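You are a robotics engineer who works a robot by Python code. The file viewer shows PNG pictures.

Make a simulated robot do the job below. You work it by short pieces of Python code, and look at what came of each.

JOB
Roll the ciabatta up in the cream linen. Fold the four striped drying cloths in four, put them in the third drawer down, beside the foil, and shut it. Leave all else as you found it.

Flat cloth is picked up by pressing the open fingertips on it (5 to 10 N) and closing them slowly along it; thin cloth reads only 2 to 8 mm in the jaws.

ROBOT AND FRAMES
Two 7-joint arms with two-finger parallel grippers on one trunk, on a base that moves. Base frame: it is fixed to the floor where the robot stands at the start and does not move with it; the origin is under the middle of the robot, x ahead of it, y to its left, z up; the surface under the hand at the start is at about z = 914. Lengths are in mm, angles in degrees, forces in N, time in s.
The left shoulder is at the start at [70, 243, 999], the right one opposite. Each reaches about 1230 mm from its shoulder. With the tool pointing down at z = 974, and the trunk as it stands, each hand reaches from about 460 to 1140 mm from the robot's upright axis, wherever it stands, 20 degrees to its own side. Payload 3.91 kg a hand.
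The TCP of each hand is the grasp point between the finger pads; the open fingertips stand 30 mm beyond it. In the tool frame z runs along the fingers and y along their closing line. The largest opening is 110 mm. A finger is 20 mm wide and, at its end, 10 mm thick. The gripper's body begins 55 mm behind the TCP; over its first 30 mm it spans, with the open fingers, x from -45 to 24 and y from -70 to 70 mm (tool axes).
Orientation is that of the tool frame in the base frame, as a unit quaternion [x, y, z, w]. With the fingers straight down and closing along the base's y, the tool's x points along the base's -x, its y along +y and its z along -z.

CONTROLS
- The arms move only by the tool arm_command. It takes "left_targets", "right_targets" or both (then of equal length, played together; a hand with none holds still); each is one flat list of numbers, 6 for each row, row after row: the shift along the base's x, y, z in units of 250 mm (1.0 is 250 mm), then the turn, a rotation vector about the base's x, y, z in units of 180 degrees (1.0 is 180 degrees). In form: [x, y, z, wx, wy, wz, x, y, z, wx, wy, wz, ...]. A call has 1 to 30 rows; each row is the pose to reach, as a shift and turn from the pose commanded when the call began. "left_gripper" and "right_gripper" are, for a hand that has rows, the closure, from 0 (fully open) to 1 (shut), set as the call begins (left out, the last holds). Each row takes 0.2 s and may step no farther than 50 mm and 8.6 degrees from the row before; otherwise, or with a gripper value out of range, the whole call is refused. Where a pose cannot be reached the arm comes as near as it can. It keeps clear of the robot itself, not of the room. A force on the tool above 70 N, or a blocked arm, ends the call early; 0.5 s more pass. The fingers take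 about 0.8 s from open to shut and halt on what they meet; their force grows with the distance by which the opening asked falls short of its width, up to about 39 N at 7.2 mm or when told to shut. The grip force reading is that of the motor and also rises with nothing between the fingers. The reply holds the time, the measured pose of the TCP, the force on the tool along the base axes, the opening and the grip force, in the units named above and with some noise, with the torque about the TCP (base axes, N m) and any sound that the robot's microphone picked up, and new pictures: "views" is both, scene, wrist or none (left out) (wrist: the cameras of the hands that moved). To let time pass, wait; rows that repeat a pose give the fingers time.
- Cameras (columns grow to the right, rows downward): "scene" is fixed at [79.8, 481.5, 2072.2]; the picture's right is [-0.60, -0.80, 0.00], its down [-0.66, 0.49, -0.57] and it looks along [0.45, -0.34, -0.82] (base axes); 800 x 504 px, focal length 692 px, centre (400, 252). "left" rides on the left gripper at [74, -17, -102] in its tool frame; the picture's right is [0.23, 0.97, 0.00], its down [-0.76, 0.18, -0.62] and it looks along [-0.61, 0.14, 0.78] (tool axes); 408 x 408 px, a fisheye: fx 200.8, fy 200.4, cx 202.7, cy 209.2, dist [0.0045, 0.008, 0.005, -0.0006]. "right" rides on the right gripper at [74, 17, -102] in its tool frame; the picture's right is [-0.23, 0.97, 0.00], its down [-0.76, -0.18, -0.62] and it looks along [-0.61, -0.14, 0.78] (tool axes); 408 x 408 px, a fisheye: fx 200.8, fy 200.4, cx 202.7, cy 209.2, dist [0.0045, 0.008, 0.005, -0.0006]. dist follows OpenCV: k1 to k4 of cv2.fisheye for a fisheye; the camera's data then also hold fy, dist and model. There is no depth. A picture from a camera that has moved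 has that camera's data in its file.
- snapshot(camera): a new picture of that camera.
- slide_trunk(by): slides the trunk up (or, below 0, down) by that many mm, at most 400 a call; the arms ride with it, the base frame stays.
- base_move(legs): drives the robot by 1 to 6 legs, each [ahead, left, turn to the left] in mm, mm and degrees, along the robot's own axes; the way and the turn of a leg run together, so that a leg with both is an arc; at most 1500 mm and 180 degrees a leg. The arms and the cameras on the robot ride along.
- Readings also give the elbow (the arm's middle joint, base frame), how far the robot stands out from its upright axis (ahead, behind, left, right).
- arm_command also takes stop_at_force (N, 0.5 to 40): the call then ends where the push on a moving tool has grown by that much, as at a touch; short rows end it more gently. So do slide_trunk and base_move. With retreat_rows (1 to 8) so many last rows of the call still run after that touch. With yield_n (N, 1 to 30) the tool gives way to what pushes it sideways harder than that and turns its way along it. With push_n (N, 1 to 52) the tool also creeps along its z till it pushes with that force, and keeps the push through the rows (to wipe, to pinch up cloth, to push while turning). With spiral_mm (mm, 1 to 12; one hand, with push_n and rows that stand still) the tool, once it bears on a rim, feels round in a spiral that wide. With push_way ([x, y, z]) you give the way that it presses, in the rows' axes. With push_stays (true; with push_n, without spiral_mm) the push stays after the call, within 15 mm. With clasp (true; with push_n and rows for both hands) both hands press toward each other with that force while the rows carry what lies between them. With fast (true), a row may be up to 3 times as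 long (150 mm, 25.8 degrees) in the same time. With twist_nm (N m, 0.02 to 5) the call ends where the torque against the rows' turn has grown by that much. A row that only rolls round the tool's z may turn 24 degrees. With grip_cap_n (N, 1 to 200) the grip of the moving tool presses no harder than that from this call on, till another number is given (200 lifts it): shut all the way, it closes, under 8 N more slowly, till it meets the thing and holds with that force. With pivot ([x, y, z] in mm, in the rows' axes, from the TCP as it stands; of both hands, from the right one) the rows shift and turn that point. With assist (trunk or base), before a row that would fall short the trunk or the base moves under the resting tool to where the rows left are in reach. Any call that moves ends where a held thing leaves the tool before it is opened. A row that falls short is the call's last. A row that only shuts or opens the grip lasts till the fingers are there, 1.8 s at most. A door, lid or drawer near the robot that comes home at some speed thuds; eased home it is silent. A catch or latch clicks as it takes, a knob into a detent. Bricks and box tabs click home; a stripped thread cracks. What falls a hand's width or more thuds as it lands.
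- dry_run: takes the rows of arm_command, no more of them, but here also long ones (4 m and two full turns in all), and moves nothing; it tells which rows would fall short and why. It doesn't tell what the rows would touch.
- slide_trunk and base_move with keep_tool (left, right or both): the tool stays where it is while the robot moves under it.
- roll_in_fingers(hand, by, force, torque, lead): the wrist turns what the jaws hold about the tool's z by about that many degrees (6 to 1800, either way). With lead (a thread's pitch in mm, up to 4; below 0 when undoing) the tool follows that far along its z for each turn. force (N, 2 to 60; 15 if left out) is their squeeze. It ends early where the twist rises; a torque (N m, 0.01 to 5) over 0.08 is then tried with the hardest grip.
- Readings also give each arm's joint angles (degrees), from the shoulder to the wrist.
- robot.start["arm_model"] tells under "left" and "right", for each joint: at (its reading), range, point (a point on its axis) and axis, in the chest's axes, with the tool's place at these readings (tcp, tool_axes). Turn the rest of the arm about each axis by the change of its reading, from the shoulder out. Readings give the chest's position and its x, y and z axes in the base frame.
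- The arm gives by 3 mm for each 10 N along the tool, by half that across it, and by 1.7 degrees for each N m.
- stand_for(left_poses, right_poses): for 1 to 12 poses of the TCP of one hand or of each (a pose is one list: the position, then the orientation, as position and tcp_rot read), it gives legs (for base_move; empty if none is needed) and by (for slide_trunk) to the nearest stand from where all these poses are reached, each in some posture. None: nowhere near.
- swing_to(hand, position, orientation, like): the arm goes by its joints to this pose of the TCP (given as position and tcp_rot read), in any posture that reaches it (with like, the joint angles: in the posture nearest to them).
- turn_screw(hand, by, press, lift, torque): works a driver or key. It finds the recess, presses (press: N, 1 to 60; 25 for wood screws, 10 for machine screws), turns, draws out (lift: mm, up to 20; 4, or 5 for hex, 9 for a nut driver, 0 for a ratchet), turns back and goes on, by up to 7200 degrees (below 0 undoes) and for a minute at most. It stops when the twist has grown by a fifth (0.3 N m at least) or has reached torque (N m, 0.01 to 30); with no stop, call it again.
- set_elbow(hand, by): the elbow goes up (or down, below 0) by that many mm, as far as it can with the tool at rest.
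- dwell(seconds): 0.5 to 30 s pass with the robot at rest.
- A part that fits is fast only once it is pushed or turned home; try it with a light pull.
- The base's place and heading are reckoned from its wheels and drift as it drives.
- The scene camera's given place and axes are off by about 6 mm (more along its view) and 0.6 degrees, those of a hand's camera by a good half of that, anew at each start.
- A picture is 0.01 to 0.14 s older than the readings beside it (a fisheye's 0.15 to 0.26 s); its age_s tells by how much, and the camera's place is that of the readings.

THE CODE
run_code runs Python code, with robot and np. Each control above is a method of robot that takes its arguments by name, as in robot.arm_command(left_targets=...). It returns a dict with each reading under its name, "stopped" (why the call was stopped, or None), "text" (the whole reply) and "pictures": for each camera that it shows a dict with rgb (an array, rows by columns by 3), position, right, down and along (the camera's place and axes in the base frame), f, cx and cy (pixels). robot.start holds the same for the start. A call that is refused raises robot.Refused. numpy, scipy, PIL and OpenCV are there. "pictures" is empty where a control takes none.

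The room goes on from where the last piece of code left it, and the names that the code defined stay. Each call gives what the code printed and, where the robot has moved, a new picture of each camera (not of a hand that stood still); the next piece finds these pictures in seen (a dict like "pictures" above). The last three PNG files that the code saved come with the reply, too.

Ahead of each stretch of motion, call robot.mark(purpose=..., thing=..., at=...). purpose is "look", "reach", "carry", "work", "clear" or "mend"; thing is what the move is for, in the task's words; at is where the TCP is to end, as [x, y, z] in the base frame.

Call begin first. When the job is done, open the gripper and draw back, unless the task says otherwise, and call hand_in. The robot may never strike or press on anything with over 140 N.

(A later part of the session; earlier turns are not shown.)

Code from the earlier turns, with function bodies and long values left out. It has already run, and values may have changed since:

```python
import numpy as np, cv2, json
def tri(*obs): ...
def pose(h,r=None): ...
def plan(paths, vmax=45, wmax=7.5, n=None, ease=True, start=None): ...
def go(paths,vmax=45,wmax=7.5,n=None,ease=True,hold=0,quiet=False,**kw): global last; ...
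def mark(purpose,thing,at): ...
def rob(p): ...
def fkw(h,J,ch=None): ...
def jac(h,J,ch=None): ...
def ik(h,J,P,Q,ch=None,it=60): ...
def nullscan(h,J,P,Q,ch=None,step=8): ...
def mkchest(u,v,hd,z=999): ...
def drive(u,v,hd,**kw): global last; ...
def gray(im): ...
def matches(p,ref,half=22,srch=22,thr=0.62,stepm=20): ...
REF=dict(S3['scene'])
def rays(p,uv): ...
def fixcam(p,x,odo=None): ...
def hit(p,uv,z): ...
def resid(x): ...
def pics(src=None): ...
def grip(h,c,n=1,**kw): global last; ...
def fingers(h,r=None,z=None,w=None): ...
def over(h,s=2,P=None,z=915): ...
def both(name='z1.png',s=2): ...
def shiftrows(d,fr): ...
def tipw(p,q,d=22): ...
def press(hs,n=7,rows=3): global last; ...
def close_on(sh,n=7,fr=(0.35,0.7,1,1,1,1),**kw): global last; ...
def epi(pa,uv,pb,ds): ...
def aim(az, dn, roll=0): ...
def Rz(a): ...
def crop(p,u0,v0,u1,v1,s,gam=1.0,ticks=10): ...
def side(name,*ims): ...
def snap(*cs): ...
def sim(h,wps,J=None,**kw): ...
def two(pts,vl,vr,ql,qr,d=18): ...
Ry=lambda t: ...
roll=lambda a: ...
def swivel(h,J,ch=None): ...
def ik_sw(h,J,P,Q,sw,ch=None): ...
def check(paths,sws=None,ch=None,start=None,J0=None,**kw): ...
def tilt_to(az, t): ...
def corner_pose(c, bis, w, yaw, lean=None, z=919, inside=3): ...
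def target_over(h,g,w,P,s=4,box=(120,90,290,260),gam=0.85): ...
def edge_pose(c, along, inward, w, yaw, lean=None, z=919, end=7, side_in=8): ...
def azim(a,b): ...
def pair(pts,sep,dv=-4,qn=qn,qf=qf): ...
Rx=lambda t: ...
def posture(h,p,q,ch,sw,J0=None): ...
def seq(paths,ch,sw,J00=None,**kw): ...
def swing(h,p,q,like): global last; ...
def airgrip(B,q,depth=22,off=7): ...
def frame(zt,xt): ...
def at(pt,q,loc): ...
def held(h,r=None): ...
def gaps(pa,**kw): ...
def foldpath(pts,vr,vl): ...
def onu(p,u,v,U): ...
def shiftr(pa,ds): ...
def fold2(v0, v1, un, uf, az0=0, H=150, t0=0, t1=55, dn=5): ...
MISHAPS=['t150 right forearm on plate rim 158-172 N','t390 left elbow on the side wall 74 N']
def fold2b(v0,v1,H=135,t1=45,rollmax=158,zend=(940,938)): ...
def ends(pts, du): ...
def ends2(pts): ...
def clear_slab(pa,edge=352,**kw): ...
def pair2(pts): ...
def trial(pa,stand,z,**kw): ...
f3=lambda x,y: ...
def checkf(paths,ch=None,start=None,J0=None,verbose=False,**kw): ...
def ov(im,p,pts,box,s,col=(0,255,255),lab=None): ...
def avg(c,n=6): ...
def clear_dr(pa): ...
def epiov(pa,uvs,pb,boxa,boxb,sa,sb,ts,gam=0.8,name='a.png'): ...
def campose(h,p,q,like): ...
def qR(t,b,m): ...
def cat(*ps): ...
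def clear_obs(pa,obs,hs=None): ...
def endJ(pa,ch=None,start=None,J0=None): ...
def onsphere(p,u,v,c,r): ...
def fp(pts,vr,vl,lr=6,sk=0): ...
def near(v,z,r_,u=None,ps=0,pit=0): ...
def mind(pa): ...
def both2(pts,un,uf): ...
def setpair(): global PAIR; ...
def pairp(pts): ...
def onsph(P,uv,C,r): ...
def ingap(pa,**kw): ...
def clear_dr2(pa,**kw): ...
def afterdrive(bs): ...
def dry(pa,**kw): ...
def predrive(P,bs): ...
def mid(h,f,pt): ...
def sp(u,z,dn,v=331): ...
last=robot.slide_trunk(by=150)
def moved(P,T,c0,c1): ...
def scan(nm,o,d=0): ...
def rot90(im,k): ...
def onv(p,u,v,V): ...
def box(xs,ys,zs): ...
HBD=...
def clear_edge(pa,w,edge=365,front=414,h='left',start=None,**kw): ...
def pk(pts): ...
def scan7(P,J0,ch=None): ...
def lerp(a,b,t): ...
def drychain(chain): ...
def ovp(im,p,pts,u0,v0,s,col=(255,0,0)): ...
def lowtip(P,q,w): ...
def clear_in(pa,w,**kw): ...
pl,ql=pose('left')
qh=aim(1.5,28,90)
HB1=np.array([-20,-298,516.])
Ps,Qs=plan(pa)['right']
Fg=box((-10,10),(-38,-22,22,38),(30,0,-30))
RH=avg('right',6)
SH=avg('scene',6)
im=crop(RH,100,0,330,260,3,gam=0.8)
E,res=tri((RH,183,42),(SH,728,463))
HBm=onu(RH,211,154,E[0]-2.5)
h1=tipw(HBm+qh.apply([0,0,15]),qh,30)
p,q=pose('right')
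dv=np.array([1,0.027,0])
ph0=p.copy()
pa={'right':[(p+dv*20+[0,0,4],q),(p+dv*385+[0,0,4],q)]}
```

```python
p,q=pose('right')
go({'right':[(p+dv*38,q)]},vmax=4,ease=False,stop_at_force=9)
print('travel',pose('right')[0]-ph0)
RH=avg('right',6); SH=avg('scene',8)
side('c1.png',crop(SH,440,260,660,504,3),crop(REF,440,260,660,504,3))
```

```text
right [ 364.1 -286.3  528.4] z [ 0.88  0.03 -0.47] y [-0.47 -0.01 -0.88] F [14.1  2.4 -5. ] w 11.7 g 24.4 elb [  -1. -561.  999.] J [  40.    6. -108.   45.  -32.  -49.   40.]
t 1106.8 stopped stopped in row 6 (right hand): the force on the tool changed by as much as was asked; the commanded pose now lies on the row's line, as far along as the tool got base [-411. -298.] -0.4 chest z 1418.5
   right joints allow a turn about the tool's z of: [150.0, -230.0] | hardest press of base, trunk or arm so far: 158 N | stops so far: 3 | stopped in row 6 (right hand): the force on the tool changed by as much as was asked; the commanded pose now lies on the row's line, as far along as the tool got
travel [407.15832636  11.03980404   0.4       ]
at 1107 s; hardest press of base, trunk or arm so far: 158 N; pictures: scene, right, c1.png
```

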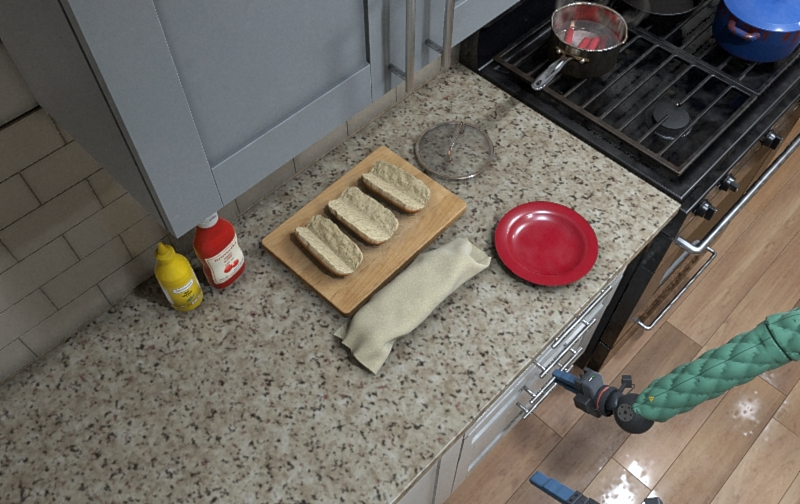

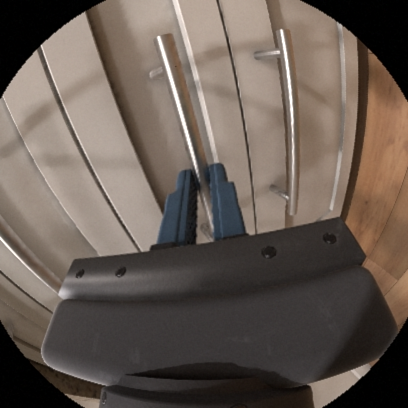

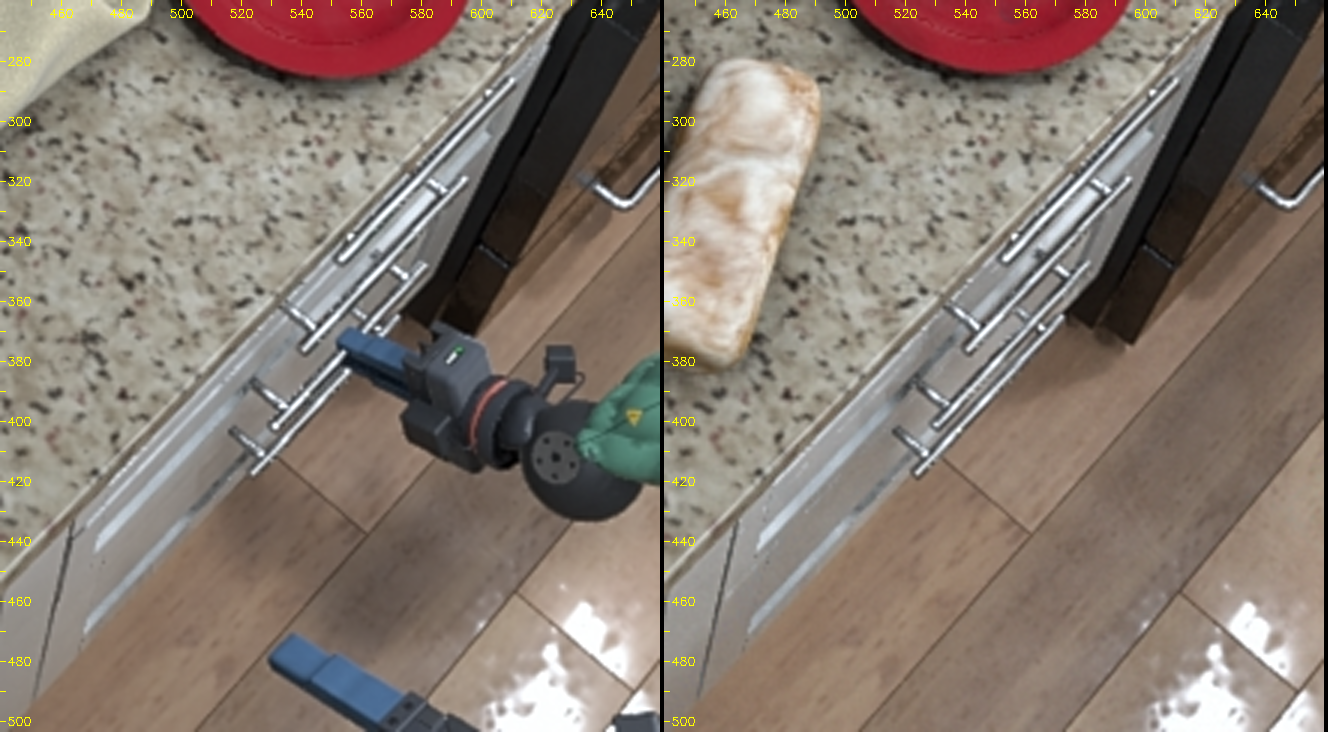

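```python
p,q=pose('right'); zt=q.apply([0,0,1])
mark('clear','third drawer',(190,-300,660))
grip('right',1-40/110,n=3,grip_cap_n=200)
p,q=pose('right')
go({'right':[(p-45*zt,q)]},vmax=20,quiet=True)
go({'right':[(np.array([190,-300,660.]),q)]},vmax=35,right_gripper=0.0,hold=1)
RH=avg('right',8); SH=avg('scene',12)
side('c1.png',crop(SH,490,290,620,440,5),crop(REF,490,290,620,440,5))
side('c2.png',SH['rgb'],REF['rgb'])
```

```text
right [ 366.1 -286.2  528.6] z [ 0.88  0.02 -0.48] y [-0.48 -0.01 -0.88] F [-0.2 -0.2  0.5] w 39.8 g 0.0 elb [  -2. -559.  999.] J [  40.    6. -107.   44.  -31.  -48.   39.]
t 1109.7 stopped None base [-411. -298.] -0.4 chest z 1418.6
   right joints allow a turn about the tool's z of: [150.0, -230.0] | heard: click | hardest press of base, trunk or arm so far: 158 N | stops so far: 3
right [ 190.4 -300.   660. ] z [ 0.88  0.03 -0.47] y [-0.47 -0.01 -0.88] F [ 0.3 -0.   0.5] w 110.0 g 0.1 elb [ -18. -724. 1028.] J [  41.   23. -108.   89.  -29.  -74.   26.]
t 1112.5 stopped None base [-411. -298.] -0.4 chest z 1418.9
   right joints allow a turn about the tool's z of: [200.0, -220.0] | hardest press of base, trunk or arm so far: 158 N | stops so far: 3
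at 1113 s; hardest press of base, trunk or arm so far: 158 N; pictures: scene, right, c1.png, c2.png
```

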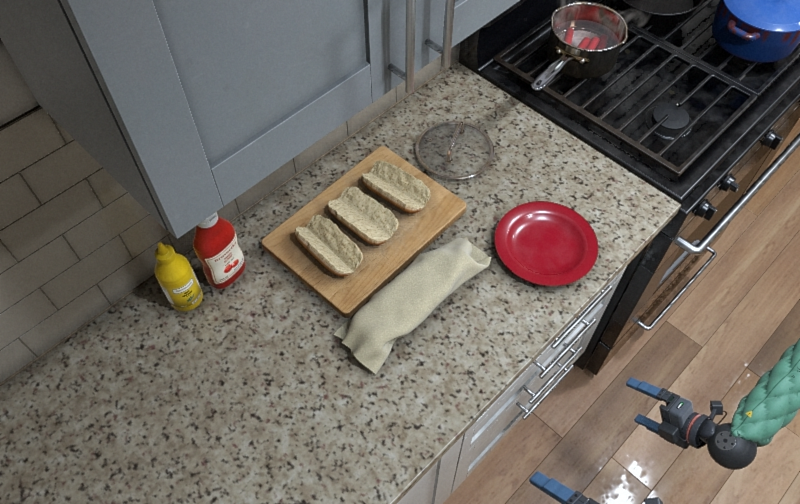

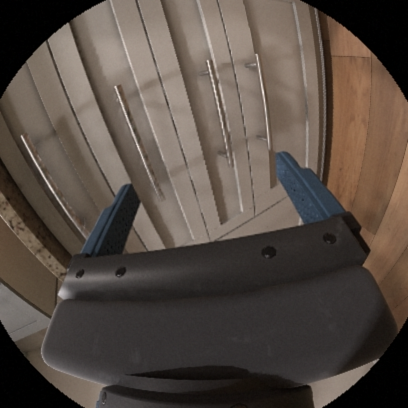

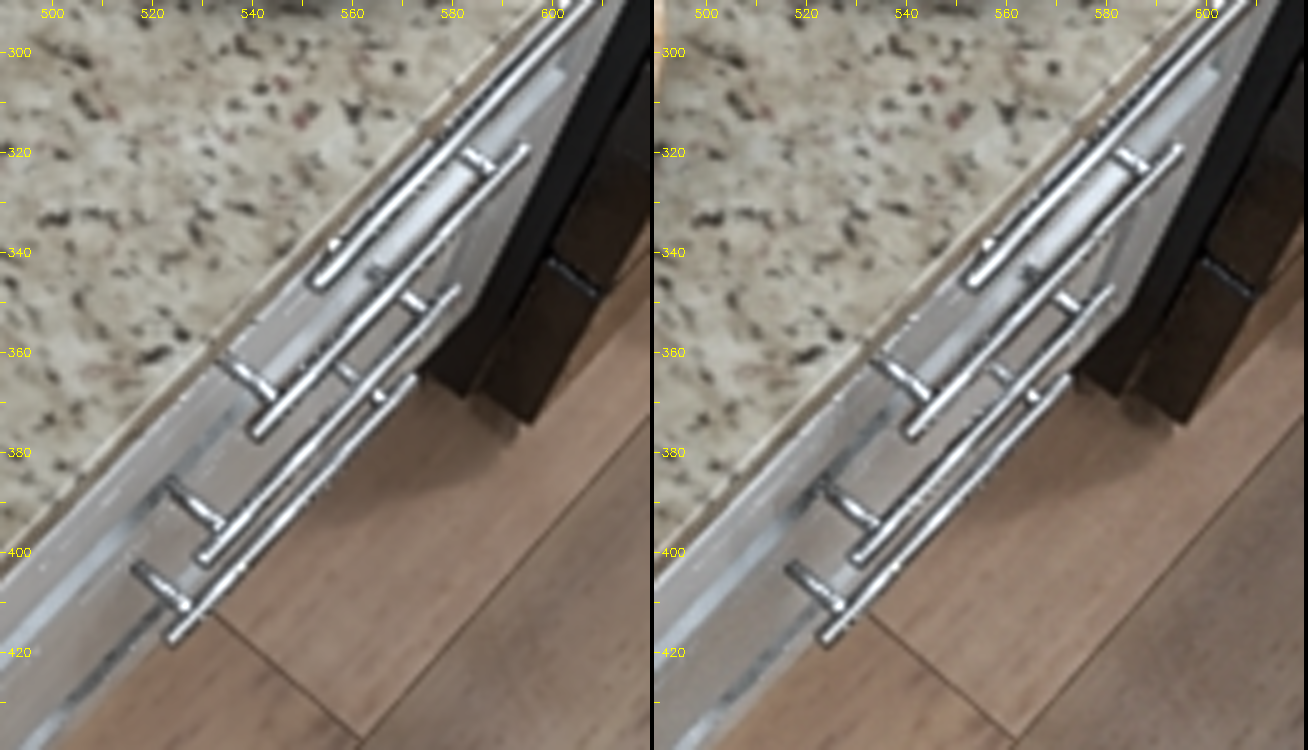

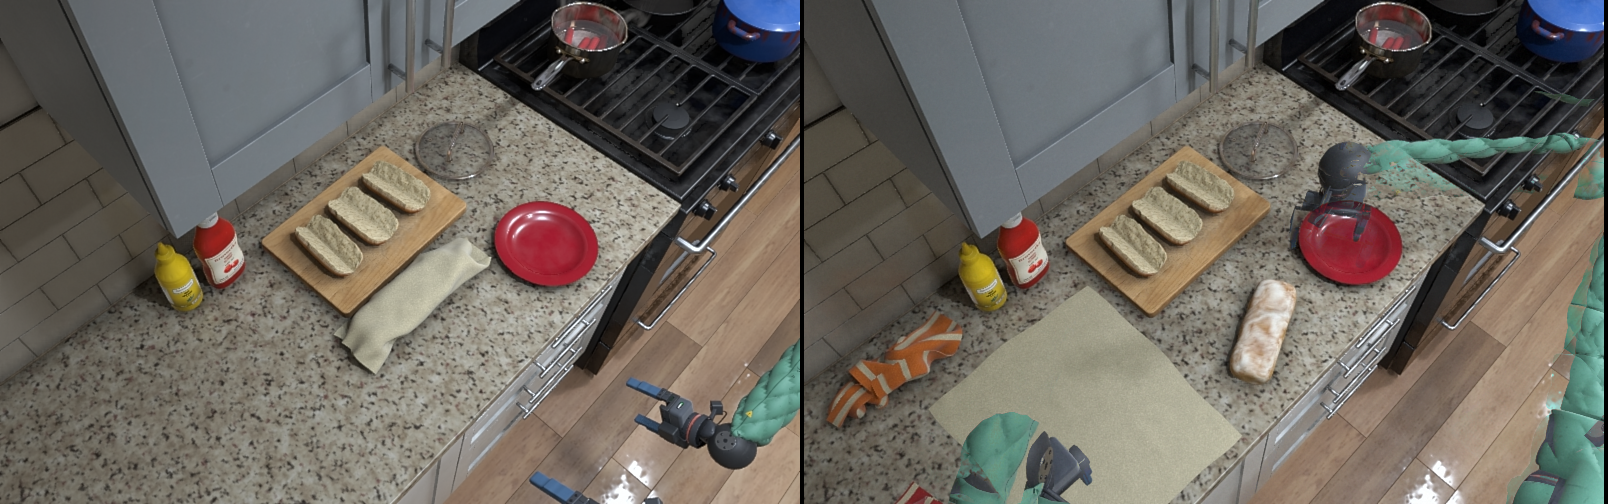

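```python
for m in MISHAPS: print('-',m)
print(last['left_width'],last['right_width'])
```

```text
- t150 right forearm on plate rim 158-172 N
- t390 left elbow on the side wall 74 N
- t393 same elbow still on the wall, 41 N, as the base began to turn
- t411 free end of the doubled orange cloth slid over the counter edge while held; re-laid
- t~607: one missed in-air grip on the green cloth
- t~726-745: green packet buckled on the orange one three times when laid with one hand
- red first fold: lower layer slid 30 mm over the counter edge while held; drawn in and folded again
109.8 110.0
at 1113 s; hardest press of base, trunk or arm so far: 158 N; pictures: none, as the robot has not moved
```

Request:
hand_in()

```text
Handed in.
```

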